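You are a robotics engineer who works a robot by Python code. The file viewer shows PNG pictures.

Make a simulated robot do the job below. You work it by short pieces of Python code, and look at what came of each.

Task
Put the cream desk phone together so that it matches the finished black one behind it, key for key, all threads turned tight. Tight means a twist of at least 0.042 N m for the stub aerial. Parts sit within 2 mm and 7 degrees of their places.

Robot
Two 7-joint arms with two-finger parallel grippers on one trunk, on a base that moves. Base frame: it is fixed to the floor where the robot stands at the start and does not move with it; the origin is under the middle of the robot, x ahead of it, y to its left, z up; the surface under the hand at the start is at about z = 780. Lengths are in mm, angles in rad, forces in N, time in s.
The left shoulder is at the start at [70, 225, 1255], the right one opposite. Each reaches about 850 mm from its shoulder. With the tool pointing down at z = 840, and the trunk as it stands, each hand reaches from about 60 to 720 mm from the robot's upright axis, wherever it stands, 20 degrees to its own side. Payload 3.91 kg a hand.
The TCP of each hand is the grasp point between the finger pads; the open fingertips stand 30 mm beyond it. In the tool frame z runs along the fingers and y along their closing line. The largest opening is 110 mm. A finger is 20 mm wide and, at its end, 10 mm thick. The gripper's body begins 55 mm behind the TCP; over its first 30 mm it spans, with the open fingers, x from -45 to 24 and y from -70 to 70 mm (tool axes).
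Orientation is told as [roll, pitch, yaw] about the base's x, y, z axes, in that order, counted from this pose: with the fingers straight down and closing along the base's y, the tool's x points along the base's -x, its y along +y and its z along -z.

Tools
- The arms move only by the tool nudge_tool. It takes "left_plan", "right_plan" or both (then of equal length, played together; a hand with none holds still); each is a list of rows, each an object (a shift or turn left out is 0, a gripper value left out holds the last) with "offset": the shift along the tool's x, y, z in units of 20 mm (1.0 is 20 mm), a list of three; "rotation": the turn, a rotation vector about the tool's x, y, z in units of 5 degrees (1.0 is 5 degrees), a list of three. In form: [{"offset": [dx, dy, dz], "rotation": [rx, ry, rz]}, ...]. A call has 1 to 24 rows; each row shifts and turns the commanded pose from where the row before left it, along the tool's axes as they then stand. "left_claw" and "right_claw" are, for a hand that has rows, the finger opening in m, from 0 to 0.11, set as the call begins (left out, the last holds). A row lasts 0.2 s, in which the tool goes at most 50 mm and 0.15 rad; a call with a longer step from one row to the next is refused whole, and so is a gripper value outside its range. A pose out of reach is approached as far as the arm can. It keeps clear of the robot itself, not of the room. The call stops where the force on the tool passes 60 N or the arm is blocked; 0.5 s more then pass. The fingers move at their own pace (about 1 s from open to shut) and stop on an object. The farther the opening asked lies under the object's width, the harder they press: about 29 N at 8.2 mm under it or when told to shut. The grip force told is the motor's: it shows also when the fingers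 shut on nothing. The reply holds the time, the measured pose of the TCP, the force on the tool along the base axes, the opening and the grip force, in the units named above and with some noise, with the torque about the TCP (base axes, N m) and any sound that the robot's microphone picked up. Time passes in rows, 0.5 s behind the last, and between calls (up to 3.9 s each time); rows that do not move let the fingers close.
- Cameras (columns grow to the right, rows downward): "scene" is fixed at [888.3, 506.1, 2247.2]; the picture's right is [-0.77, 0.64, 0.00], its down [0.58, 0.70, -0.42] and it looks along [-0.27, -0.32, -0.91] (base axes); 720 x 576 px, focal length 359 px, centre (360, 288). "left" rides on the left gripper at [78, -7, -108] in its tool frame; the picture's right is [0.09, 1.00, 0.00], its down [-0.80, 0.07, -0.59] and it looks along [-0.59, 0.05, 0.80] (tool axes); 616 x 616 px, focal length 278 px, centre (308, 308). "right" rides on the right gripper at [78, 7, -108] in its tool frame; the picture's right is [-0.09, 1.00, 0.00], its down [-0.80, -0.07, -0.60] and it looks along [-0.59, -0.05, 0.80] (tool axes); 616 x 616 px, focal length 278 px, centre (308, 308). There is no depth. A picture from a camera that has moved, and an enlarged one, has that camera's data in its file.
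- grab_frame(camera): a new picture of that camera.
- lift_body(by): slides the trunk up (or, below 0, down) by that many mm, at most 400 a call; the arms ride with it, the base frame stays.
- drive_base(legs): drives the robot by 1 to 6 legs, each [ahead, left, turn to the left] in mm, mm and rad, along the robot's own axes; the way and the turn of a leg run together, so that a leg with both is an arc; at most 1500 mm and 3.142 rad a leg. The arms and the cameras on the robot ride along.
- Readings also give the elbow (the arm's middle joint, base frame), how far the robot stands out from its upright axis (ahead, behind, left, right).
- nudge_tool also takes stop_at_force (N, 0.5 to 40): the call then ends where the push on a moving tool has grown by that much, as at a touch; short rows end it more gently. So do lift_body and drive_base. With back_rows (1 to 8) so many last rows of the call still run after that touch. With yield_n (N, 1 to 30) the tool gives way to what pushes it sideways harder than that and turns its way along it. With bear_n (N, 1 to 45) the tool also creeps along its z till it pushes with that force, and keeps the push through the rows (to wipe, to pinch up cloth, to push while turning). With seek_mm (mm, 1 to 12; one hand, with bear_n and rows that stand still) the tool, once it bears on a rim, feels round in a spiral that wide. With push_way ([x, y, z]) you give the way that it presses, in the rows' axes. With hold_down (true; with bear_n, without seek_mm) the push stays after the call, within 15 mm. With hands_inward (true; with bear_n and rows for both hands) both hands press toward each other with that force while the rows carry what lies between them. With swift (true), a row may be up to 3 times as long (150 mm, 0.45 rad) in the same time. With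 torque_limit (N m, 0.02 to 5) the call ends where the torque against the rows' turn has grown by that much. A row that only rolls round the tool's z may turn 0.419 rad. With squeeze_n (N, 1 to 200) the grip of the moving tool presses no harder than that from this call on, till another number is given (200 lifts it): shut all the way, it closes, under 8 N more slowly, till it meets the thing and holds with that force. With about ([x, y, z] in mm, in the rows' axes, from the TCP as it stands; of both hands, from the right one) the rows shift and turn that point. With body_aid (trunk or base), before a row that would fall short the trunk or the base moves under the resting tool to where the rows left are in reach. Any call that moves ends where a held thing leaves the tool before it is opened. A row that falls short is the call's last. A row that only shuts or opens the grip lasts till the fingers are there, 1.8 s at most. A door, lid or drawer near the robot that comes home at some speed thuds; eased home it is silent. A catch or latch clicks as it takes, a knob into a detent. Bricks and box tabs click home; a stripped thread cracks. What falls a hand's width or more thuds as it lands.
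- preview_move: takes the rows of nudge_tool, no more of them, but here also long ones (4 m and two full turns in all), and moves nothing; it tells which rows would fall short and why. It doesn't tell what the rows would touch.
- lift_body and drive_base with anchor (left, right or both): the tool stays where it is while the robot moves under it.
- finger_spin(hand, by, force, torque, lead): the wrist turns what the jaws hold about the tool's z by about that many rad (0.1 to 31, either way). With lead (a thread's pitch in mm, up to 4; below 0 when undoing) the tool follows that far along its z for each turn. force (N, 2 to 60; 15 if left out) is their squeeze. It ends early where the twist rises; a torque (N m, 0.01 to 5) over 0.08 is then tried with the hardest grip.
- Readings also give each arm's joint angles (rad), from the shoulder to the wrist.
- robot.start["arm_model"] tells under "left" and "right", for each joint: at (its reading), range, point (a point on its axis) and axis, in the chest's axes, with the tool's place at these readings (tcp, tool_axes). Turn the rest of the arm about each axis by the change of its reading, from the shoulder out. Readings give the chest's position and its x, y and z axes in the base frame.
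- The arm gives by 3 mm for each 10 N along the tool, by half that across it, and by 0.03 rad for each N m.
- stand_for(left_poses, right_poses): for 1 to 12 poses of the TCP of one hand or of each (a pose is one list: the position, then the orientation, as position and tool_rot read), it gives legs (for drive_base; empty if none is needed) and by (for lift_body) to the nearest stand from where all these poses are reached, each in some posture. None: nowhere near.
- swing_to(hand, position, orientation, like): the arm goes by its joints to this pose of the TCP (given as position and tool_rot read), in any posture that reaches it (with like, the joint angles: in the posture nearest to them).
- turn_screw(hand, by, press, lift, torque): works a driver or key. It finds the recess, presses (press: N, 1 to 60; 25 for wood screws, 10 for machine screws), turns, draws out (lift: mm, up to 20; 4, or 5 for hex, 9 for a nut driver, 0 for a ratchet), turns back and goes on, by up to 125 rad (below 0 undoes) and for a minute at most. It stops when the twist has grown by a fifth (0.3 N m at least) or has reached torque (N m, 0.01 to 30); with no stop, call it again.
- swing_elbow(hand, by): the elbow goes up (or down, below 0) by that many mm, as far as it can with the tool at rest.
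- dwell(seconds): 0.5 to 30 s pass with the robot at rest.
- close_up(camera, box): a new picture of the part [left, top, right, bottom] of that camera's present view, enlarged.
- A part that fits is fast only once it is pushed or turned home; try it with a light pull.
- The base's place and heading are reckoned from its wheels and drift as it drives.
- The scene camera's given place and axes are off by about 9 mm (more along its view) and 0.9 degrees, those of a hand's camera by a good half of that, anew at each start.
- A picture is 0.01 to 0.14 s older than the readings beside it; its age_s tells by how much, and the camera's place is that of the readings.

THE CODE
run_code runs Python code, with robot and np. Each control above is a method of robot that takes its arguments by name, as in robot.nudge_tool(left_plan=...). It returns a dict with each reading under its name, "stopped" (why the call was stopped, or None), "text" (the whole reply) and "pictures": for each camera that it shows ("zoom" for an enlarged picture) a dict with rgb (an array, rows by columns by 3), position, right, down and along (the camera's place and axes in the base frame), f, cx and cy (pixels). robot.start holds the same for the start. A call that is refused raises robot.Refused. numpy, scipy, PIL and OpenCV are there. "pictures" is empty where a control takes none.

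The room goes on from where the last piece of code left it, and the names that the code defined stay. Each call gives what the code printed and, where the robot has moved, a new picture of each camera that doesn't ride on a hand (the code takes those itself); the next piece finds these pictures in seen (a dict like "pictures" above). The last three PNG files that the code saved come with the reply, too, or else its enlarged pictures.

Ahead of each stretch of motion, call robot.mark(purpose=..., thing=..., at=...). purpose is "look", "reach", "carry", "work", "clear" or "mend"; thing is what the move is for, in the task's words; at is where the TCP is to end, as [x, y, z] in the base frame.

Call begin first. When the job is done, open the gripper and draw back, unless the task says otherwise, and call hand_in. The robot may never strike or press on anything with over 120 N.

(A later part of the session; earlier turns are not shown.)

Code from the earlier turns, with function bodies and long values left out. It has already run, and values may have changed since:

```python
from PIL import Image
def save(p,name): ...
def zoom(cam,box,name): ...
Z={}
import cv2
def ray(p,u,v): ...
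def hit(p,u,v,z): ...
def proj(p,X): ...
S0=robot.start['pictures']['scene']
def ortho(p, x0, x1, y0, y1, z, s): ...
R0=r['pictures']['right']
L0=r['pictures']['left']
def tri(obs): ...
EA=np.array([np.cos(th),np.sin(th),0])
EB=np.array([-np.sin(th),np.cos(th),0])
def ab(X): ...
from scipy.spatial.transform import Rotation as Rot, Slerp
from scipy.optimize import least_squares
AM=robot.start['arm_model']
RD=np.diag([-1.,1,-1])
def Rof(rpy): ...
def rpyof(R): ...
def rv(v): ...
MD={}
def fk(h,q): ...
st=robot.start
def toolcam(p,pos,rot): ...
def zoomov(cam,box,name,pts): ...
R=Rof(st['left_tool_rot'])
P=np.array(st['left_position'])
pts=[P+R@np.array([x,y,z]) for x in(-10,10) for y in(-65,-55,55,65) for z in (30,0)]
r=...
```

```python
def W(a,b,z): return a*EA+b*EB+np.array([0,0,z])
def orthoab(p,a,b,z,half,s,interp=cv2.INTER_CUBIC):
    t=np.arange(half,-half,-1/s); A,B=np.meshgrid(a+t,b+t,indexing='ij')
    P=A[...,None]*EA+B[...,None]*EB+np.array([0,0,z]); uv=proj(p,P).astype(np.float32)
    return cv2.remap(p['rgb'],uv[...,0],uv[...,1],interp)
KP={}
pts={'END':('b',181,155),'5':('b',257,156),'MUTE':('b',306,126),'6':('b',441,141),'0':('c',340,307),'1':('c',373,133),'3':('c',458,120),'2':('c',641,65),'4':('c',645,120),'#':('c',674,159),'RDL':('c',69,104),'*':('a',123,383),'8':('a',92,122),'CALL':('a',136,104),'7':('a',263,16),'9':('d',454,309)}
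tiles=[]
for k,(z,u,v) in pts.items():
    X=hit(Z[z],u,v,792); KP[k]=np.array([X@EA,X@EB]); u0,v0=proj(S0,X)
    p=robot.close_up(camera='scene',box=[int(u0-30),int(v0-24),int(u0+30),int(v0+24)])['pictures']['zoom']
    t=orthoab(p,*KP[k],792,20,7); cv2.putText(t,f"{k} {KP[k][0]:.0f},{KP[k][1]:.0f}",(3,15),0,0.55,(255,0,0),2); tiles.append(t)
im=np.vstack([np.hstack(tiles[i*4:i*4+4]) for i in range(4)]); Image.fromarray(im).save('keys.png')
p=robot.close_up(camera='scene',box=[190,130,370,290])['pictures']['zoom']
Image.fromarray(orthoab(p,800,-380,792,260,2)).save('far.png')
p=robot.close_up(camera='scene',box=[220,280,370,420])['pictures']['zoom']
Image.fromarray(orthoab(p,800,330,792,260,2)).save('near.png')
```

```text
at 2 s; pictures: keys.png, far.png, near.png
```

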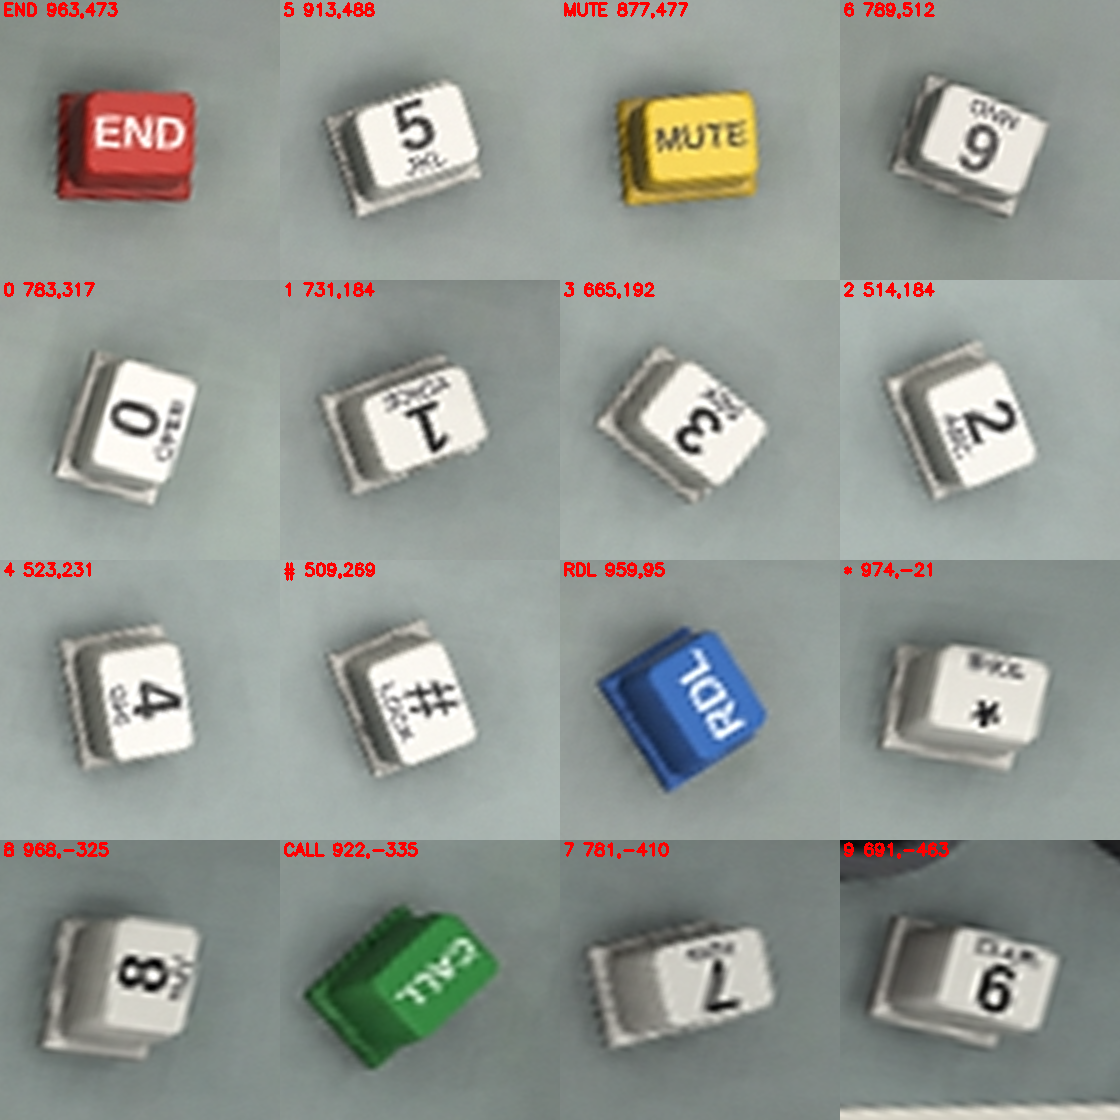

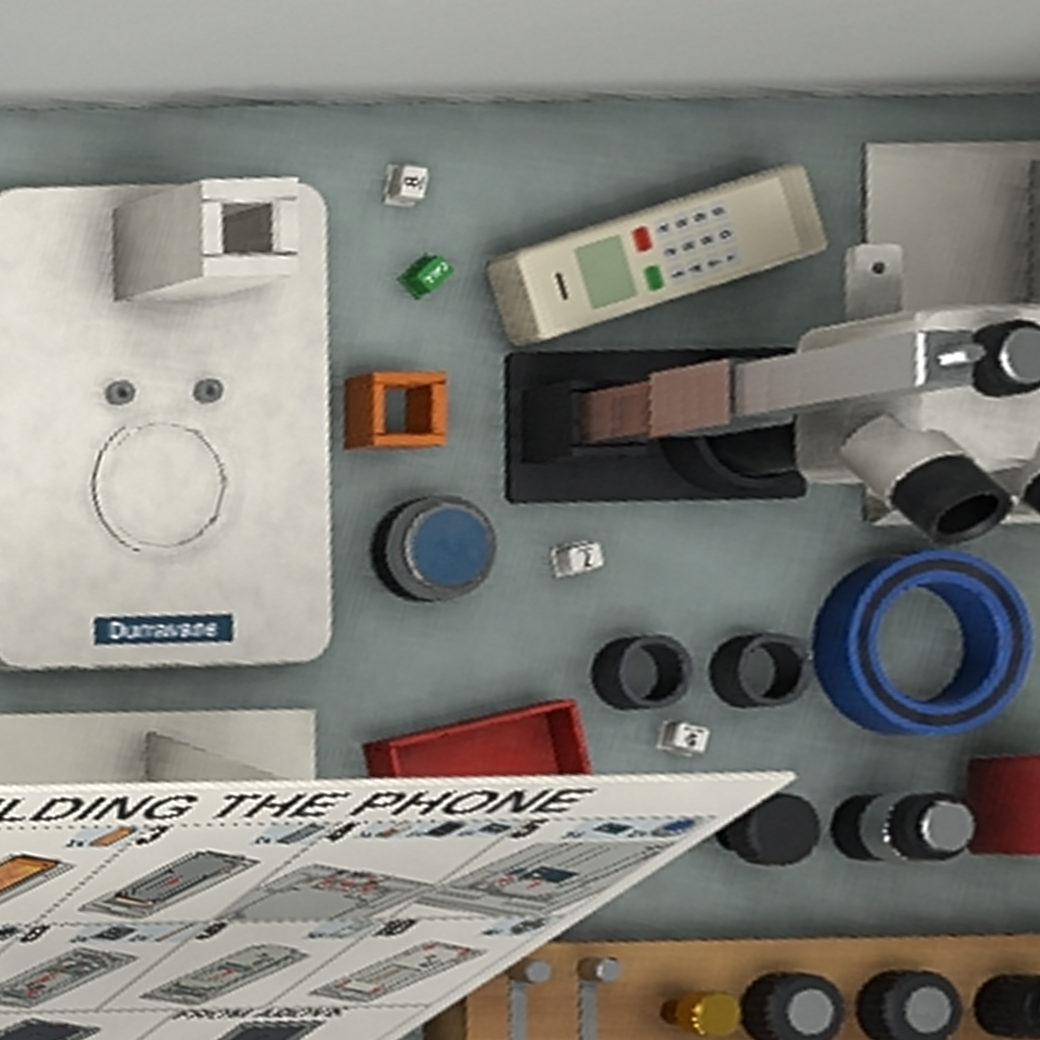

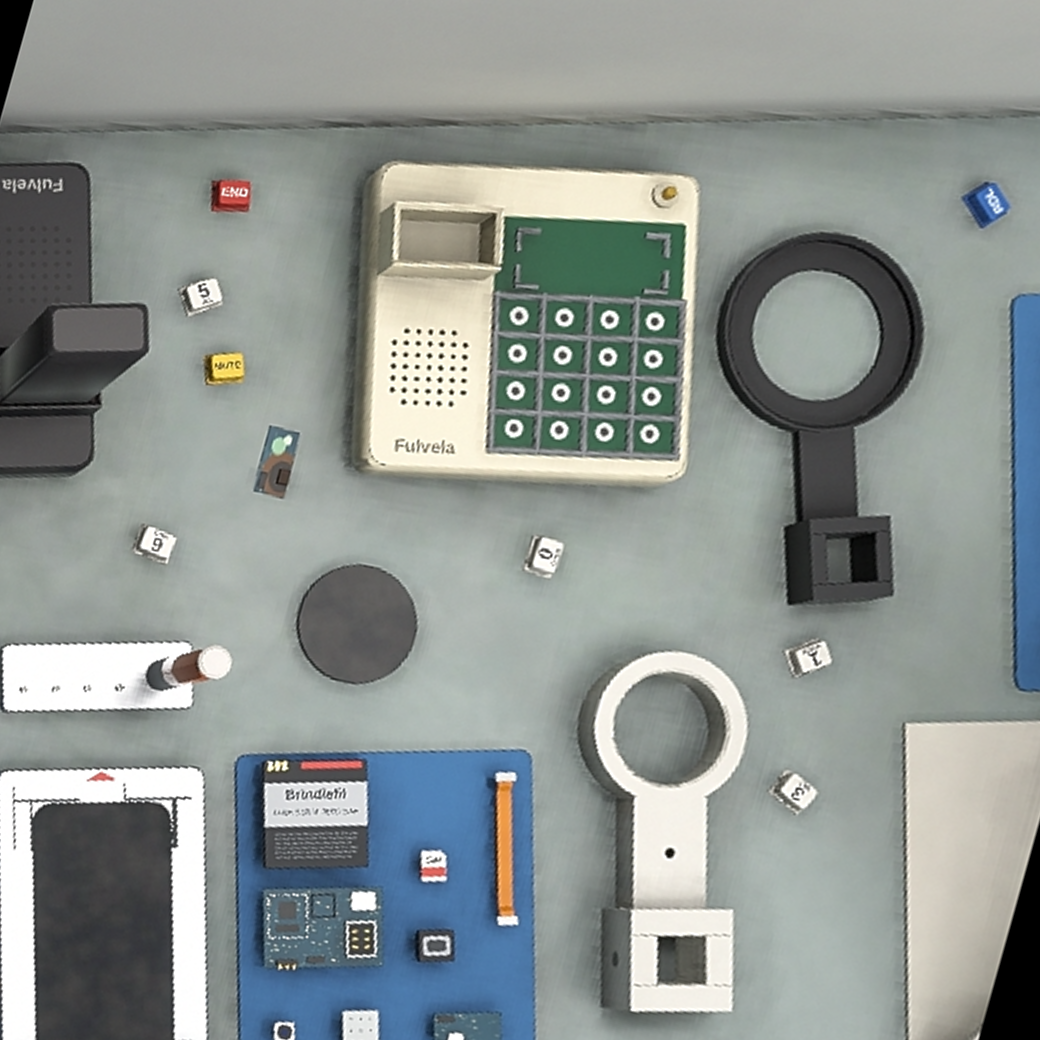

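```python
for z in (120,200,280):
    print(z,[hit(Z['o'],u,v,z).round(0)[:2] for u,v in [(272,418),(322,462),(362,420),(178,470),(377,460),(275,565)]])
for z in (1330,1380): print('chest top',z,[hit(Z['o'],u,v,z).round(0)[:2] for u,v in [(275,125),(405,225),(474,180)]])
for z in (950,1000,1050): print('chest bot',z,[hit(Z['o'],u,v,z).round(0)[:2] for u,v in [(257,255),(345,325)]])
# heights by vertical edges
def height(p,base,top,z0=780):
    B=hit(p,*base,z0); o,d=ray(p,*top); n=d[:2]; t=((B-o)[:2]@n)/(n@n); T=o+t*d; return ab(B),ab(T)
print('aerial',height(Z['k'],(488,180),(450,73),782))
print('durra post',height(Z['a'],(121,241),(104,204),795))
print('micro post',height(Z['d'],(262,420),(196,262),790))
print('black handset',height(Z['e'],(362,218),(292,180),810))
print('black aerial',height(Z['e'],(492,400),(455,387),805))
print('driver',height(Z['b'],(534,112),(518,76),785))
print('card fin',height(Z['h'],(200,468),(213,415),782), ab(hit(Z['h'],200,468,782)),ab(hit(Z['h'],153,285,782)),ab(hit(Z['h'],133,232,782)),ab(hit(Z['h'],207,536,782)),ab(hit(Z['h'],376,491,782)))
print('cream',height(Z['f'],(210,500),(190,486),780))
```

```text
120 [array([ -85., -124.]), array([-98.,  68.]), array([-281.,   47.]), array([ 231., -173.]), array([-222.,  163.]), array([212., 204.])]
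200 [array([ -48., -101.]), array([-61.,  85.]), array([-237.,   64.]), array([ 256., -147.]), array([-180.,  176.]), array([237., 215.])]
280 [array([-12., -77.]), array([-23., 101.]), array([-193.,   81.]), array([ 281., -122.]), array([-138.,  189.]), array([263., 226.])]
chest top 1330 [array([ 126., -124.]), array([116., 131.]), array([-22., 138.])]
chest top 1380 [array([167., -90.]), array([158., 151.]), array([ 28., 158.])]
chest bot 950 [array([  72., -158.]), array([56., 66.])]
chest bot 1000 [array([ 104., -133.]), array([88., 83.])]
chest bot 1050 [array([ 135., -107.]), array([120., 100.])]
aerial (array([740., -47., 782.]), array([737., -47., 882.]))
durra post (array([ 956., -175.,  795.]), array([ 952., -176.,  858.]))
micro post (array([ 865., -393.,  790.]), array([ 859., -394.,  978.]))
black handset (array([875., 596., 810.]), array([874., 595., 949.]))
black aerial (array([833., 688., 805.]), array([833., 688., 897.]))
driver (array([723., 508., 785.]), array([719., 507., 896.]))
card fin (array([689.,  48., 782.]), array([658.,  46., 886.])) [689.  48. 782.] [ 695. -202.  782.] [ 704. -283.  782.] [698. 131. 782.] [509. 128. 782.]
cream (array([970., 405., 780.]), array([970., 405., 811.]))
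at 2 s; pictures: none, as the robot has not moved
```

```python
lib='''
import numpy as np
from scipy.spatial.transform import Rotation as Rot
'''
def Rz(t): c,s=np.cos(t),np.sin(t); return np.array([[c,-s,0],[s,c,0],[0,0,1.]])
def Ry(t): c,s=np.cos(t),np.sin(t); return np.array([[c,0,s],[0,1.,0],[-s,0,c]])
def Rx(t): c,s=np.cos(t),np.sin(t); return np.array([[1.,0,0],[0,c,-s],[0,s,c]])
def rlog(R): return Rot.from_matrix(R).as_rotvec()
D=np.radians
def toolR(yaw,tilt=0):  # degrees; tilt>0 leans the hand's top to the camera side
    return Rz(D(yaw))@Ry(-D(tilt))@RD
def ik(h,p,R,q0,it=60,margin=0.03,qref=None):
    m=MD[h]; q=np.array(q0,float); lo=m['rng'][:,0]+margin; hi=m['rng'][:,1]-margin; q=np.clip(q,lo,hi)
    for k in range(it):
        pp,RR,P,A=fk(h,q); e=np.r_[(p-pp)/300,rlog(R@RR.T)]
        if np.linalg.norm(e)<3e-4: return q,True
        J=np.vstack([np.cross(A,pp-P).T/300,A.T]); w=np.ones(7)
        for _ in range(3):
            Jw=J*w; dq=w*(Jw.T@np.linalg.solve(Jw@Jw.T+1e-3*np.eye(6),e))
            bad=((q<=lo+1e-9)&(dq<0))|((q>=hi-1e-9)&(dq>0))
            if not bad.any(): break
            w[bad]=0
        n=np.abs(dq).max(); q=np.clip(q+dq*min(1,0.4/max(n,1e-9)),lo,hi)
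    return q,False
# obstacles in bench frame: boxes (a0,a1,b0,b1,z1)
OB={'wall':(1010,1300,-2000,2000,2000),'bench':(470,1010,-1500,790,778),
 'durra':(725,965,-290,-110,797),'durrapost':(922,968,-222,-172,862),'micbase':(808,886,-525,-370,792),'micpost':(840,875,-420,-378,985),'michead':(770,880,-530,-400,1020),
 'blackph':(820,985,545,720,811),'blackhs':(870,900,545,600,950),'blackaer':(826,840,681,695,900),'driver':(712,730,499,517,898),
 'cream':(820,980,240,410,811),'cradle':(918,955,345,402,835),'ringW':(555,735,215,300,812),'ringB':(758,945,118,222,803),
 'fin1':(600,690,44,52,860),'fin2':(600,695,-206,-198,860),'card2':(790,990,-960,-555,1050),'aerial':(732,746,-54,-40,884),
 'orange':(836,874,-338,-292,805),'lens':(758,812,-365,-308,808),'redtray':(640,712,-420,-300,800),'rings':(705,745,-520,-418,800),'bluering':(690,790,-635,-525,805),'eyep':(625,670,-600,-480,830),'rack':(520,590,-690,-320,830)}
for i in range(12):
    OB[f'card{i}']=(503+i*13,503+(i+1)*13+4,-287,132,780+(i+1)*23,780+i*23-10)
def obdist(Pts,rad,skip=()):
    best=(1e9,None,None)
    for n,o in OB.items():
        if n in skip: continue
        lo=np.array([o[0],o[2],o[5] if len(o)>5 else 0]); hi=np.array([o[1],o[3],o[4]])
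        d=np.linalg.norm(np.maximum(0,np.maximum(lo-Pts,Pts-hi)),axis=1)-rad; i=d.argmin()
        if d[i]<best[0]: best=(round(float(d[i]),1),n,int(i))
    return best
def armpts(h,q):
    p,R,P,A=fk(h,q); S=P[1];E=P[3];W5=P[4];W6=P[5]
    pts=[S+(E-S)*t for t in np.linspace(.2,1,6)]+[E+(W5-E)*t for t in np.linspace(.15,1,7)]+[W6+A[5]*s for s in(-12,12)]+[W5+A[4]*s for s in(-12,12)]
    return np.array(pts),np.array([55]*5+[62]+[45]*6+[50]+[52]*4,float)
def handpts(w=30):
    pts=[];rad=[]
    for y in np.linspace(-58,58,7):
        for x in(-18,18):
            for z in(-61,-80,-100): pts.append([x,y,z]);rad.append(7)
    for y in(-12,12):
        for z in(-62,-80,-100): pts.append([-39,y,z]);rad.append(7)
    for z in(-125,-150): pts.append([0,0,z]); rad.append(47)
    pts+= [[88,0,-120],[60,0,-125]]; rad+=[24,14]
    for s in(-1,1):
        for z in(-45,-30,-15,0): 
            for x in(-3,3): pts.append([x,s*(w/2+8),z]); rad.append(9)
    return np.array(pts,float),np.array(rad,float)
def standT(a0,b0,phi,zc): return Rz(D(phi)),np.array([a0,b0,zc],float)
rng=np.random.default_rng(0)
def solve(h,stand,p,R,n=14,free7=False,skip=()):
    Rs,ts=standT(*stand); pc=Rs.T@(np.array(p,float)-ts); Rc=Rs.T@R; out=[]
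    m=MD[h]
    for k in range(n):
        q0=m['rng'][:,0]+rng.random(7)*(m['rng'][:,1]-m['rng'][:,0]); q0[6]*=.5
        q,ok=ik(h,pc,Rc,q0)
        if ok:
            P,rad=armpts(h,q); d=obdist(P@Rs.T+ts,rad,skip); out.append((d,q,(fk(h,q)[2][3]@Rs.T+ts)))
    out.sort(key=lambda o:-o[0][0]); return out
import time
t0=time.time()
for h,p in [('left',(870,303,845)),('right',(870,303,845)),('right',(968,-325,820)),('right',(691,-463,820)),('right',(739,21,815)),('left',(739,21,815)),('left',(514,184,820))]:
    o=solve(h,(370,170,0,1255),p,toolR(0)); print(h,p,len(o))
    for d,q,e in o[:4]: print('   ',d,q.round(2),e.round(0))
print(time.time()-t0)
```

```text
left (870, 303, 845) 1
    (85.9, 'wall', 14) [ 0.28  0.03 -0.39  1.54  0.57 -1.83 -0.18] [538. 398. 973.]
right (870, 303, 845) 0
right (968, -325, 820) 4
    (-12.4, 'wall', 14) [ 1.09  0.51 -0.05  0.09 -0.69 -1.14  0.2 ] [ 677. -200. 1152.]
    (-20.9, 'wall', 13) [ 1.07  0.33  0.44  0.18  0.68 -1.19 -1.14] [ 692. -158. 1138.]
    (-33.2, 'card11', 5) [ 0.83  0.4   0.29  0.52 -0.28 -1.41 -0.21] [ 650. -177. 1085.]
    (-37.3, 'card11', 5) [ 0.83  0.34  0.32  0.55  0.15 -1.43 -0.61] [ 656. -160. 1081.]
right (691, -463, 820) 11
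    (23.6, 'michead', 14) [1.59 0.55 2.25 1.24 0.92 0.23 2.85] [ 683. -225. 1248.]
    (23.1, 'michead', 14) [1.62 0.57 2.29 1.25 0.86 0.26 2.81] [ 679. -230. 1257.]
    (19.4, 'michead', 14) [1.88 0.76 2.54 1.33 0.42 0.45 2.45] [ 639. -270. 1304.]
    (19.4, 'michead', 14) [1.88 0.76 2.54 1.33 0.42 0.45 2.45] [ 639. -270. 1304.]
right (739, 21, 815) 6
    (21.9, 'card11', 13) [ 1.47  0.65 -2.09  1.9  -1.04 -0.25  2.78] [ 683. -221. 1222.]
    (20.4, 'card11', 13) [ 1.09  0.74 -1.6   1.86 -1.32 -0.43  2.64] [ 644. -242. 1147.]
    (0.5, 'card11', 5) [ 0.91  0.73 -1.38  1.83 -1.43 -0.53  2.59] [ 625. -240. 1115.]
    (-45.0, 'card9', 11) [-0.21  0.06 -0.25  1.97  0.03 -1.76  0.22] [393. -68. 958.]
left (739, 21, 815) 6
    (22.5, 'card11', 14) [ 1.07 -0.26 -1.58  1.03 -1.42 -0.47  2.83] [ 686.  300. 1120.]
    (-42.5, 'card9', 10) [ 0.24 -0.27 -0.91  1.33  0.24 -1.69  0.7 ] [515. 300. 982.]
    (-45.0, 'card9', 10) [ 0.28 -0.31 -1.02  1.26  0.77 -1.7   0.28] [525. 289. 989.]
    (-45.0, 'card9', 10) [ 0.33 -0.37 -1.06  1.14  1.16 -1.7  -0.06] [ 534.  270. 1000.]
left (514, 184, 820) 6
    (54.1, 'card7', 14) [ 0.46  0.37 -1.97  2.12  1.44 -1.87  0.53] [557. 485. 996.]
    (54.1, 'card7', 13) [ 0.3   0.44 -1.8   2.16  1.16 -1.79  0.63] [515. 506. 988.]
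    (52.1, 'card7', 14) [ 1.69 -0.37 -2.35  2.19 -0.79 -0.33 -2.34] [ 709.  274. 1276.]
    (51.1, 'card7', 13) [ 0.03  0.52 -1.48  2.2   0.59 -1.71  0.91] [446. 527. 985.]
1.065523386001587
at 2 s; pictures: none, as the robot has not moved
```

```python
def sweep(h,stand,p,R,n=10,skip=(),m=0.08):
    # joint 7 left free; returns solutions with clearance
    Rs,ts=standT(*stand); pc=Rs.T@(np.array(p,float)-ts); Rc=Rs.T@R; out=[]
    M=MD[h]; old=M['rng'].copy(); M['rng'][6]=[-9,9]
    S=M['pt'][1]; w6=pc-190*Rc[:,2]
    if np.linalg.norm(w6-S)<655:
      for k in range(n):
        q0=old[:,0]+rng.random(7)*(old[:,1]-old[:,0]); q0[0]=rng.uniform(.3,2); q0[1]=rng.uniform(0,1.2);q0[3]=rng.uniform(.5,1.5)
        q,ok=ik(h,pc,Rc,q0,it=30,margin=m)
        if ok:
            q[6]=(q[6]+np.pi)%(2*np.pi)-np.pi
            P,rad=armpts(h,q); Pw=P@Rs.T+ts; d=obdist(Pw[:13],rad[:13],skip); out.append((d,q,(fk(h,q)[2][3]@Rs.T+ts)))
    M['rng'][:]=old
    out.sort(key=lambda o:-o[0][0]); return out
def chestclear(stand):
    Rs,ts=standT(*stand)
    P=np.array([[x,y,z] for x in(-100,0,100) for y in(-135,0,135) for z in(-270,-150,0)]+[[65,s*225,-30] for s in(-1,1)]+[[x,y,z] for x in(-170,-60) for y in(-50,50) for z in (780-stand[3],900-stand[3])],float)
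    rad=np.array([35]*27+[65]*2+[35]*8,float)
    return obdist(P@Rs.T+ts,rad)
TR={'8':((968,-325,820),toolR(-7,15)),'CALL':((922,-335,820),toolR(0)),'7':((781,-410,820),toolR(0)),'9':((691,-463,820),toolR(0)),'w7':((860,336,840),toolR(0)),'wC':((897,268,840),toolR(0)),'w8':((860,313,840),toolR(-90,15))}
TL={'END':((963,473,820),toolR(0,15)),'6':((789,512,820),toolR(0)),'2':((514,184,820),toolR(0)),'wC':((897,268,840),toolR(0)),'RDL':((959,95,820),toolR(30,15))}
t0=time.time()
for st_ in [(a0,b0,phi,zc) for a0,phi,zc in [(440,0,1255),(440,0,1320),(440,15,1320),(440,15,1380),(480,10,1380),(440,30,1380)] for b0 in(130,170)]:
    s=f'{st_} chest {chestclear(st_)[:2]} R:'
    for k,(p,R) in TR.items():
        o=sweep('right',st_,p,R,n=8); s+=f' {k}:{o[0][0][0]:.0f}' if o else f' {k}:--'
    s+='  L:'
    for k,(p,R) in TL.items():
        o=sweep('left',st_,p,R,n=8); s+=f' {k}:{o[0][0][0]:.0f}' if o else f' {k}:--'
    print(s)
print(time.time()-t0)
```

```text
(440, 130, 0, 1255) chest (22.9, 'card7') R: 8:55 CALL:47 7:15 9:61 w7:-- wC:-- w8:--  L: END:69 6:109 2:115 wC:109 RDL:85
(440, 170, 0, 1255) chest (22.9, 'card7') R: 8:52 CALL:46 7:15 9:62 w7:-- wC:91 w8:--  L: END:79 6:107 2:71 wC:113 RDL:89
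(440, 130, 0, 1320) chest (54.4, 'card9') R: 8:52 CALL:49 7:14 9:58 w7:-- wC:-- w8:--  L: END:64 6:106 2:107 wC:94 RDL:87
(440, 170, 0, 1320) chest (54.4, 'card9') R: 8:61 CALL:38 7:15 9:62 w7:-- wC:76 w8:--  L: END:91 6:104 2:118 wC:138 RDL:55
(440, 130, 15, 1320) chest (27.8, 'card9') R: 8:53 CALL:41 7:15 9:56 w7:40 wC:85 w8:-36  L: END:85 6:111 2:43 wC:136 RDL:--
(440, 170, 15, 1320) chest (27.8, 'card9') R: 8:59 CALL:44 7:14 9:58 w7:68 wC:76 w8:99  L: END:83 6:110 2:117 wC:117 RDL:--
(440, 130, 15, 1380) chest (40.0, 'bench') R: 8:56 CALL:49 7:14 9:54 w7:68 wC:83 w8:53  L: END:91 6:111 2:129 wC:133 RDL:--
(440, 170, 15, 1380) chest (40.0, 'bench') R: 8:60 CALL:53 7:15 9:58 w7:45 wC:77 w8:61  L: END:95 6:110 2:126 wC:113 RDL:--
(480, 130, 10, 1380) chest (5.5, 'bench') R: 8:53 CALL:44 7:15 9:79 w7:64 wC:80 w8:--  L: END:93 6:107 2:116 wC:134 RDL:64
(480, 170, 10, 1380) chest (5.5, 'bench') R: 8:52 CALL:46 7:15 9:69 w7:-8 wC:58 w8:7  L: END:66 6:104 2:130 wC:132 RDL:--
(440, 130, 30, 1380) chest (22.0, 'bench') R: 8:56 CALL:49 7:13 9:60 w7:36 wC:57 w8:126  L: END:-- 6:110 2:125 wC:131 RDL:--
(440, 170, 30, 1380) chest (22.0, 'bench') R: 8:60 CALL:54 7:15 9:65 w7:72 wC:22 w8:101  L: END:81 6:104 2:129 wC:-- RDL:--
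4.826696872711182
at 2 s; pictures: none, as the robot has not moved
```

```python
def avgzoom(cam,box,n=4):
    ps=[robot.close_up(camera=cam,box=[int(x) for x in box])['pictures']['zoom'] for i in range(n)]
    p=dict(ps[0]); p['rgb']=np.mean([q['rgb'] for q in ps],0).round().astype(np.uint8); return p
def enh(im,lo=20,hi=110,s=1):
    g=np.clip((im.astype(float).mean(2)-lo)/(hi-lo),0,1)*255; g=g.astype(np.uint8)
    if s!=1: g=cv2.resize(g,None,fx=s,fy=s,interpolation=cv2.INTER_CUBIC)
    return g
FZ={('left',-1):avgzoom('left',[130,235,233,338]),('left',1):avgzoom('left',[395,255,498,358]),('right',-1):avgzoom('right',[130,258,233,361]),('right',1):avgzoom('right',[395,243,498,346])}
for h in('left','right'):
    ims=[]
    for s in(-1,1):
        g=FZ[h,s]['rgb'].mean(2); v=g[300:550,250:400]; ims.append(enh(FZ[h,s]['rgb'],np.percentile(v,1)-5,np.percentile(v,60)+25))
    Image.fromarray(np.hstack(ims)).save(f'f_{h}.png')
```

```text
at 2 s; pictures: f_left.png, f_right.png
```

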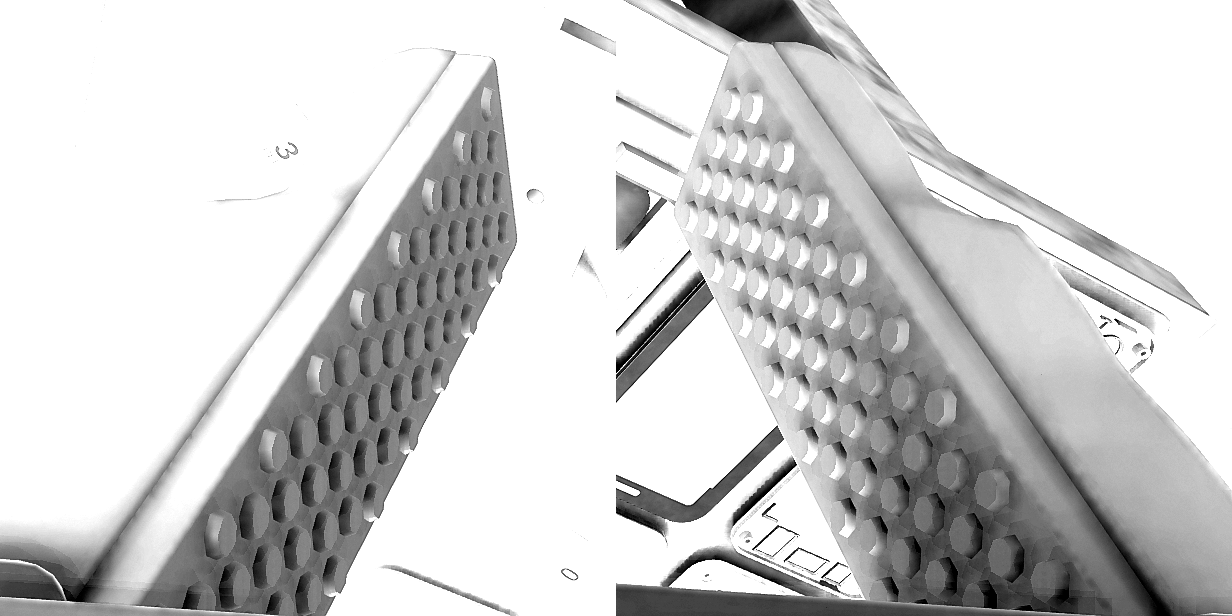

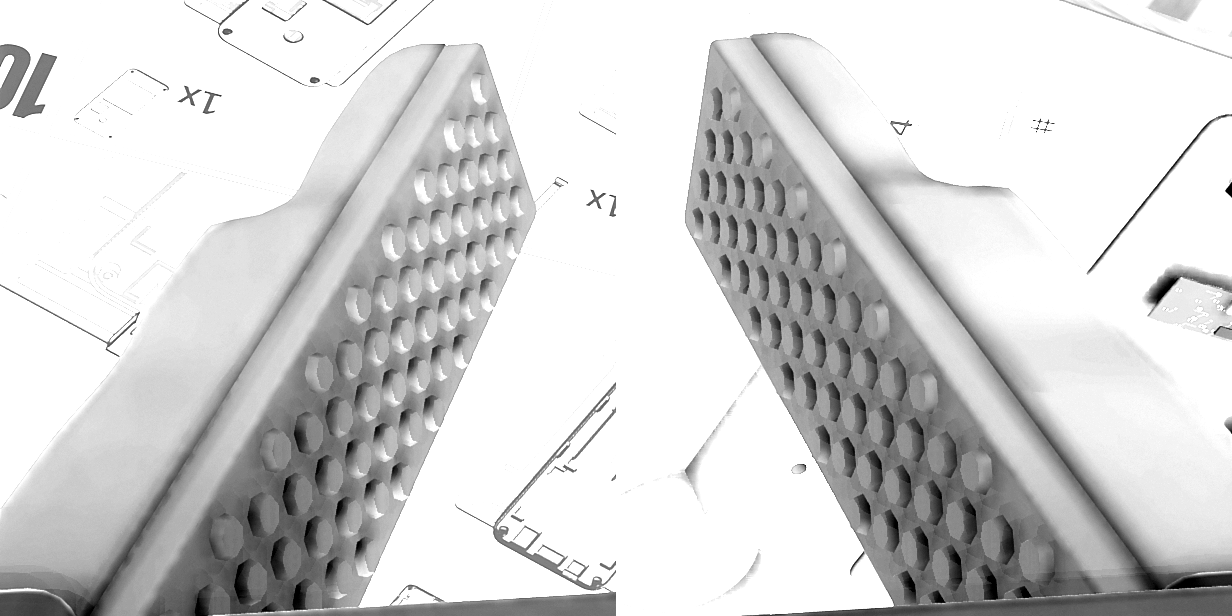

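```python
CL={('left',-1):{(0,0):(489,101),(1,0):(463,146),(2,0):(433,194),(3,0):(399,248),(4,0):(362,308),(5,0):(320,375),(6,0):(274,450),(7,0):(222,535),(3,6):(503,226),(4,7):(497,270),(5,7):(471,321),(6,7):(441,375),(7,7):(409,435),(8,7):(373,501),(9,7):(334,576),(5,3):(394,352),(7,3):(317,487)},
('left',1):{(0,0):(750,106),(1,0):(781,156),(2,0):(815,210),(3,0):(852,268),(4,0):(894,333),(5,0):(940,407),(6,0):(991,488),(7,0):(1048,579),(0,1):(729,103),(3,7):(688,217),(4,7):(713,265),(5,7):(741,318),(6,7):(772,378),(7,7):(807,443),(8,7):(845,516),(5,3):(843,368)},
('right',-1):{(0,0):(481,88),(1,0):(455,135),(2,0):(426,186),(3,0):(394,242),(4,0):(360,304),(5,0):(321,372),(6,0):(278,450),(7,0):(229,536),(3,6):(519,201),(4,7):(513,243),(5,7):(489,295),(6,7):(463,351),(7,7):(434,412),(8,7):(402,480),(9,7):(367,556)},
('right',1):{(0,0):(733,104),(1,0):(764,150),(2,0):(796,201),(3,0):(833,257),(4,0):(875,319),(5,0):(921,389),(6,0):(974,470),(7,0):(1035,561),(0,1):(714,102),(3,7):(696,222),(4,7):(723,269),(5,7):(752,321),(6,7):(785,380),(7,7):(821,443),(8,7):(861,513)}}
TIP={('left',-1):[(494,60),(516,243)],('left',1):[(736,42),(675,216)],('right',-1):[(481,45),(535,213)],('right',1):[(712,42),(686,219)]}
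NOM={'left':dict(position=np.array([78.,-7,-108]),R=np.array([[0.0858,0.9963,-0.0026],[-0.8004,0.0674,-0.5957],[-0.5933,0.0531,0.8033]])),'right':dict(position=np.array([78.,7,-108]),R=np.array([[-0.0898,0.996,-0.0017],[-0.7992,-0.073,-0.5965],[-0.5943,-0.0522,0.8026]]))}
def camR(p): return Rot.from_matrix(np.array([p['right'],p['down'],p['along']])).as_matrix()
def pcam(p,Xc): return np.stack([p['cx']+p['f']*Xc[...,0]/Xc[...,2],p['cy']+p['f']*Xc[...,1]/Xc[...,2]],-1)
def bump(s,i,j,L,w):
    x0,dx,dz,z0,e=L
    if s<0: return np.array([x0-j*dx,-(w/2+e),z0-i*dz+j*dz/2])
    return np.array([-(x0-7*dx)-j*dx,(w/2+e),z0-dz/2-i*dz+j*dz/2])
def res(x):
    r=[];L=np.r_[x[12:16],0]
    for n,h in enumerate(('left','right')):
        c=x[6*n:6*n+3]; Rc=rv(x[6*n+3:6*n+6])@Rot.from_matrix(NOM[h]['R']).as_matrix()
        for s in(-1,1):
            p=FZ[h,s]; off=np.array([616 if s>0 else 0,0])
            for (i,j),uv in CL[h,s].items(): r+=list(pcam(p,Rc@(bump(s,i,j,L,110)-c))-(np.array(uv)-off))
            for sx,uv in zip((1,-1),TIP[h,s]): r+=list(0.5*(pcam(p,Rc@(np.array([sx*x[16],s*(55+x[17]),29.8])-c))-(np.array(uv)-off)))
    return np.array(r)
s_=least_squares(res,np.r_[78,-7,-108,0,0,0,78,7,-108,0,0,0,7.5,2.1,5,27,9.7,0.5]); print(s_.x.round(3),np.sqrt(np.mean(s_.fun**2)),np.abs(s_.fun).max())
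print(np.degrees(s_.x[[3,4,5,9,10,11]]))
print(s_.fun.round(0))
```

```text
[ 7.65230e+01 -1.07870e+01 -1.08581e+02  1.00000e-02 -4.00000e-03
  7.00000e-03  7.87950e+01  5.41900e+00 -1.09228e+02  3.00000e-03
 -1.00000e-03  4.00000e-03  7.19100e+00  2.08300e+00  8.33500e+00
  2.58180e+01  9.48300e+00  4.75000e-01] 1.0587646192827025 4.002394813939816
[ 0.57034208 -0.20669214  0.37719043  0.17602744 -0.06582468  0.20346886]
[ 0.  3. -1.  2. -1.  2. -0.  1.  0.  1.  1.  0.  1. -0.  0. -0.  2.  1.
 -2. -0. -2. -1. -0. -1.  0. -0.  2.  0.  2. -0. -0. -4. -2. -2. -0. -0.
 -0.  0.  1.  1.  1. -1.  0. -1.  1.  0. -0.  1. -0. -0.  0.  1.  2.  2.
  0.  1. -0. -1.  0.  0.  0.  1. -0.  1. -2.  1. -3. -0. -0. -4. -0.  1.
 -0. -2.  0. -0. -0. -1. -0. -0.  0. -0. -1.  0. -1.  1. -1.  0. -1.  1.
  0. -1.  1. -1.  1. -1.  1. -1.  1.  0.  1.  1.  1.  0. -0.  0.  1.  0.
 -1. -0. -1. -0.  0. -0.  1.  0.  1.  1.  1.  1.  1. -1. -0. -2.  0.  1.
  0.  0. -0.  1.  0.  1. -1. -1. -1. -0. -2. -0.  0. -1.  0.  1.]
at 2 s; pictures: none, as the robot has not moved
```

```python
CAL={h:dict(c=s_.x[6*n:6*n+3].copy(),R=rv(s_.x[6*n+3:6*n+6])@Rot.from_matrix(NOM[h]['R']).as_matrix()) for n,h in enumerate(('left','right'))}
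LAT=np.r_[s_.x[12:16],0]
last=robot.dwell(seconds=0.5)
GIV={}
for h in('left','right'):
    p=robot.grab_frame(camera=h)['pictures'][h]; R=Rof(last[h+'_tool_rot']); P=np.array(last[h+'_position'])
    GIV[h]=dict(c=R.T@(p['position']-P),R=camR(p)@R); print(h,GIV[h]['c'].round(1))
def fix(p,h):
    p=dict(p); Rt=camR(p).T@GIV[h]['R']; Pt=np.array(p['position'])-Rt@GIV[h]['c']
    Rc=CAL[h]['R']@Rt.T; p.update(position=Pt+Rt@CAL[h]['c'],right=Rc[0],down=Rc[1],along=Rc[2],Pt=Pt,Rt=Rt,hand=h); return p
def grab(h): return fix(robot.grab_frame(camera=h)['pictures'][h],h)
def hz(h,box,n=1): return fix(avgzoom(h,box,n),h)
L0=grab('left'); R0=grab('right')
Z['p']=hz('right',[280,0,480,200]); save(Z['p'],'z1.png')
Z['q']=zoom('scene',[365,240,465,340],'z2.png')
Image.fromarray((255*(Z['q']['rgb']/255.)**0.55).astype(np.uint8)).save('z2.png')
Image.fromarray((255*(Z['p']['rgb']/255.)**0.55).astype(np.uint8)).save('z1.png')
```

```text
left [  76.9   -6.9 -109.3]
right [  78.4    8.2 -107.7]
at 2 s; pictures: scene, z2.png, z1.png
```

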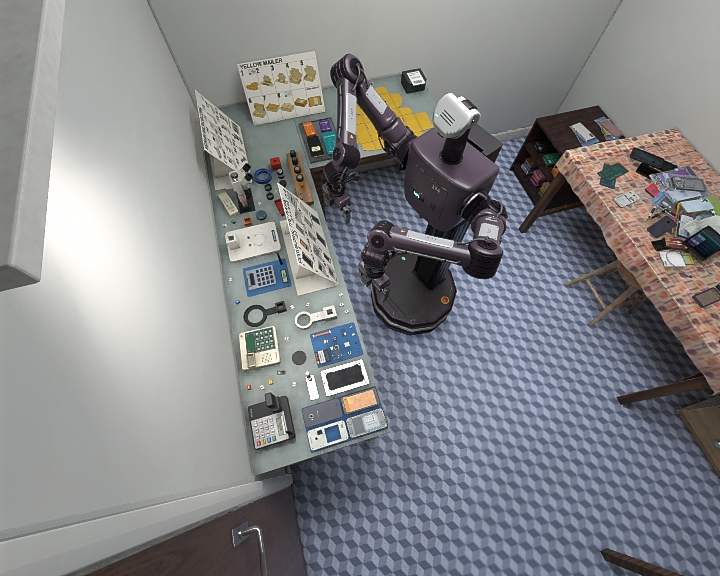

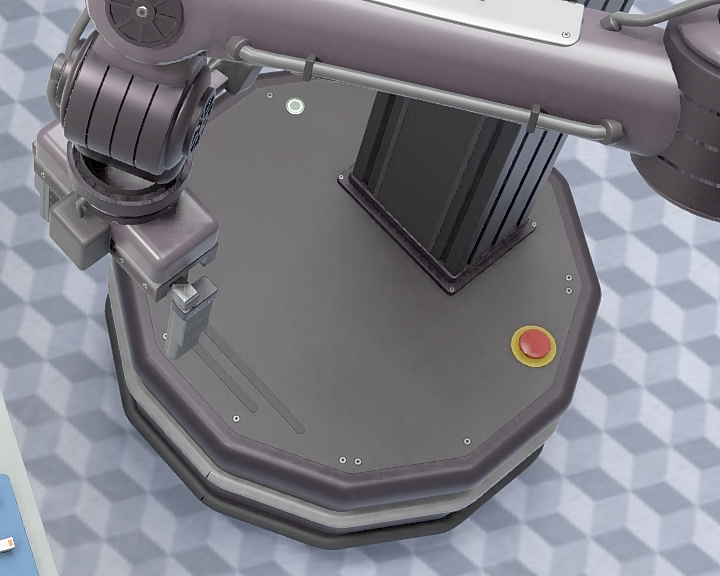

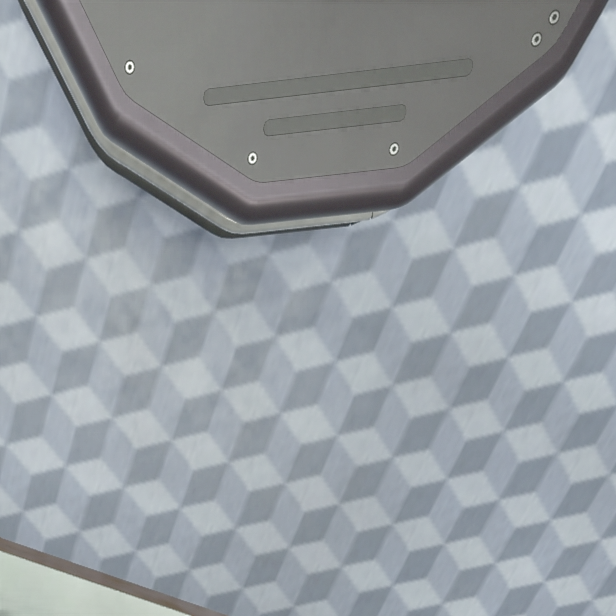

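```python
for i in range(2):
    r=robot.dwell(seconds=0.5)
    for h in('left','right'):
        p=robot.grab_frame(camera=h)['pictures'][h]; R=Rof(r[h+'_tool_rot']); P=np.array(r[h+'_position'])
        print(h,P,r[h+'_tool_rot'],p['position'],p['along'],(R.T@(p['position']-P)).round(1),r[h+'_joint angles'])
print(st['right_position'],st['right_tool_rot'],st['right_joint angles'])
for a,b in [((252,158),(165,336)),((394,149),(236,418)),((536,39),(342,460)),((554,17),(358,461))]:
    print(tri([(Z['p'],*a),(Z['q'],*b)]), hit(Z['p'],*a,150).round(0),hit(Z['q'],*b,150).round(0))
print('col',[hit(Z['q'],u,v,150).round(0) for u,v in[(341,177),(451,289),(534,225)]])
print('edge L0',[ab(hit(L0,u,v,780)) for u,v in [(0,44),(200,163),(405,266)]])
print('edge R0',[ab(hit(R0,u,v,780)) for u,v in [(0,80),(250,177),(560,282)]])
```

```text
left [ 495.3  126.7 1121.7] [0.001, 0.002, 0.001] [ 418.7  119.6 1231.1] [ 0.5908  0.0533 -0.805 ] [  76.8   -6.9 -109.3] [2.147, 0.492, -1.929, 1.662, -1.463, 0.49, 2.676]
right [ 385.8 -220.4 1109.4] [0.001, 0.004, 0.001] [ 307.8 -212.4 1217.4] [ 0.5914 -0.0525 -0.8047] [  78.4    8.2 -107.7] [-0.372, 2.44, 0.59, 2.239, -1.035, 0.614, 2.84]
left [ 495.3  126.7 1121.7] [0.001, 0.002, 0.001] [ 418.7  119.6 1231.1] [ 0.5908  0.0533 -0.805 ] [  76.8   -6.9 -109.3] [2.147, 0.492, -1.929, 1.662, -1.463, 0.49, 2.676]
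right [ 385.8 -220.4 1109.4] [0.001, 0.004, 0.001] [ 307.8 -212.4 1217.4] [ 0.5914 -0.0525 -0.8047] [  78.4    8.2 -107.7] [-0.372, 2.44, 0.59, 2.239, -1.035, 0.614, 2.84]
[386.2, -219.5, 1108.7] [-0.001, 0.004, 0.001] [-0.372, 2.438, 0.588, 2.243, -1.035, 0.613, 2.841]
(array([224.80092733, -70.38433725, 231.89448848]), [13.2, 13.2]) [205. -52. 150.] [211. -99. 150.]
(array([230.50913664,  47.80672902, 238.524662  ]), [13.6, 13.6]) [210.  78. 150.] [215.  22. 150.]
(array([176.70543577, 151.44297214, 241.26250497]), [14.7, 14.7]) [149. 192. 150.] [160. 131. 150.]
(array([165.47739211, 162.64163753, 242.33594285]), [14.4, 14.4]) [137. 205. 150.] [147. 143. 150.]
col [array([ -74., -120.,  150.]), array([-72.,  61., 150.]), array([-200.,   64.,  150.])]
edge L0 [array([469., -64., 780.]), array([477., 178., 780.]), array([460., 552., 780.])]
edge R0 [array([ 472., -433.,  780.]), array([ 479., -121.,  780.]), array([467., 456., 780.])]
at 3 s; pictures: scene
```

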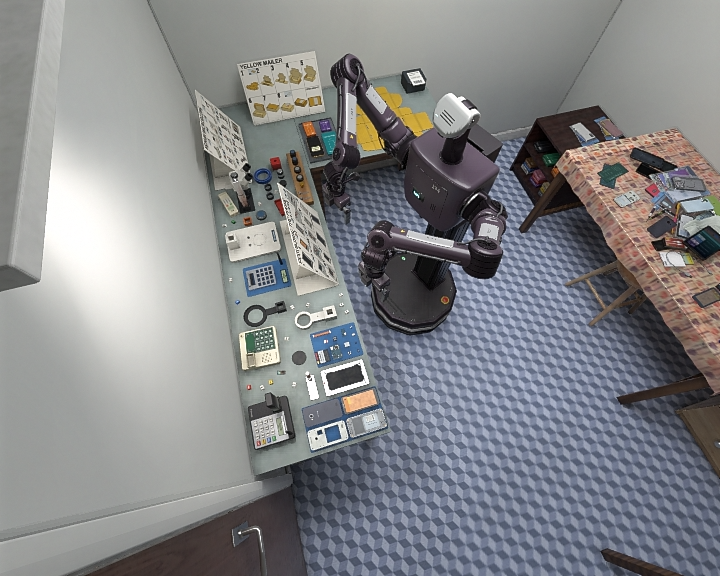

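```python
old=np.array(Image.open('r.png')); new=robot.grab_frame(camera='right')['pictures']['right']
pold=robot.start['pictures'].get('right'); print(robot.start['pictures'].keys())
g0=cv2.cvtColor(old,cv2.COLOR_RGB2GRAY); g1=cv2.cvtColor(new['rgb'],cv2.COLOR_RGB2GRAY)
po=dict(position=np.array([306.3,-212.5,1216.9]),right=np.array([.0888,.9961,.0003]),down=np.array([0.8017,-0.0716,0.5934]),along=np.array([0.5911,-0.0524,-0.8049]),f=277.7,cx=308,cy=308)
for (u,v,z) in [(160,187,830),(250,215,830),(310,280,900),(60,300,980),(510,290,785),(300,120,0),(500,120,0),(40,160,800),(130,386,1170)]:
    q,stt,e=cv2.calcOpticalFlowPyrLK(g0,g1,np.array([[[u,v]]],np.float32),None,winSize=(41,41),maxLevel=1)
    X=hit(po,u,v,z); print((u,v),(q[0,0]-[u,v]).round(2),(proj(new,X)-[u,v]).round(2))
```

```text
dict_keys(['scene', 'right', 'left'])
(160, 187) [-0.21 -0.24] [-0.33 -1.51]
(250, 215) [-0.23 -0.21] [-0.19 -1.35]
(310, 280) [-0.22 -0.26] [-0.14 -1.29]
(60, 300) [-0.29 -0.42] [-0.62 -1.69]
(510, 290) [-0.2  -0.18] [ 0.1  -0.87]
(300, 120) [-0.18  0.24] [ 0.03 -0.68]
(500, 120) [-0.32  0.22] [ 0.19 -0.59]
(40, 160) [-0.17 -0.09] [-0.49 -1.57]
(130, 386) [ 0.01 -0.  ] [-2.06 -5.38]
at 3 s; pictures: none, as the robot has not moved
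```

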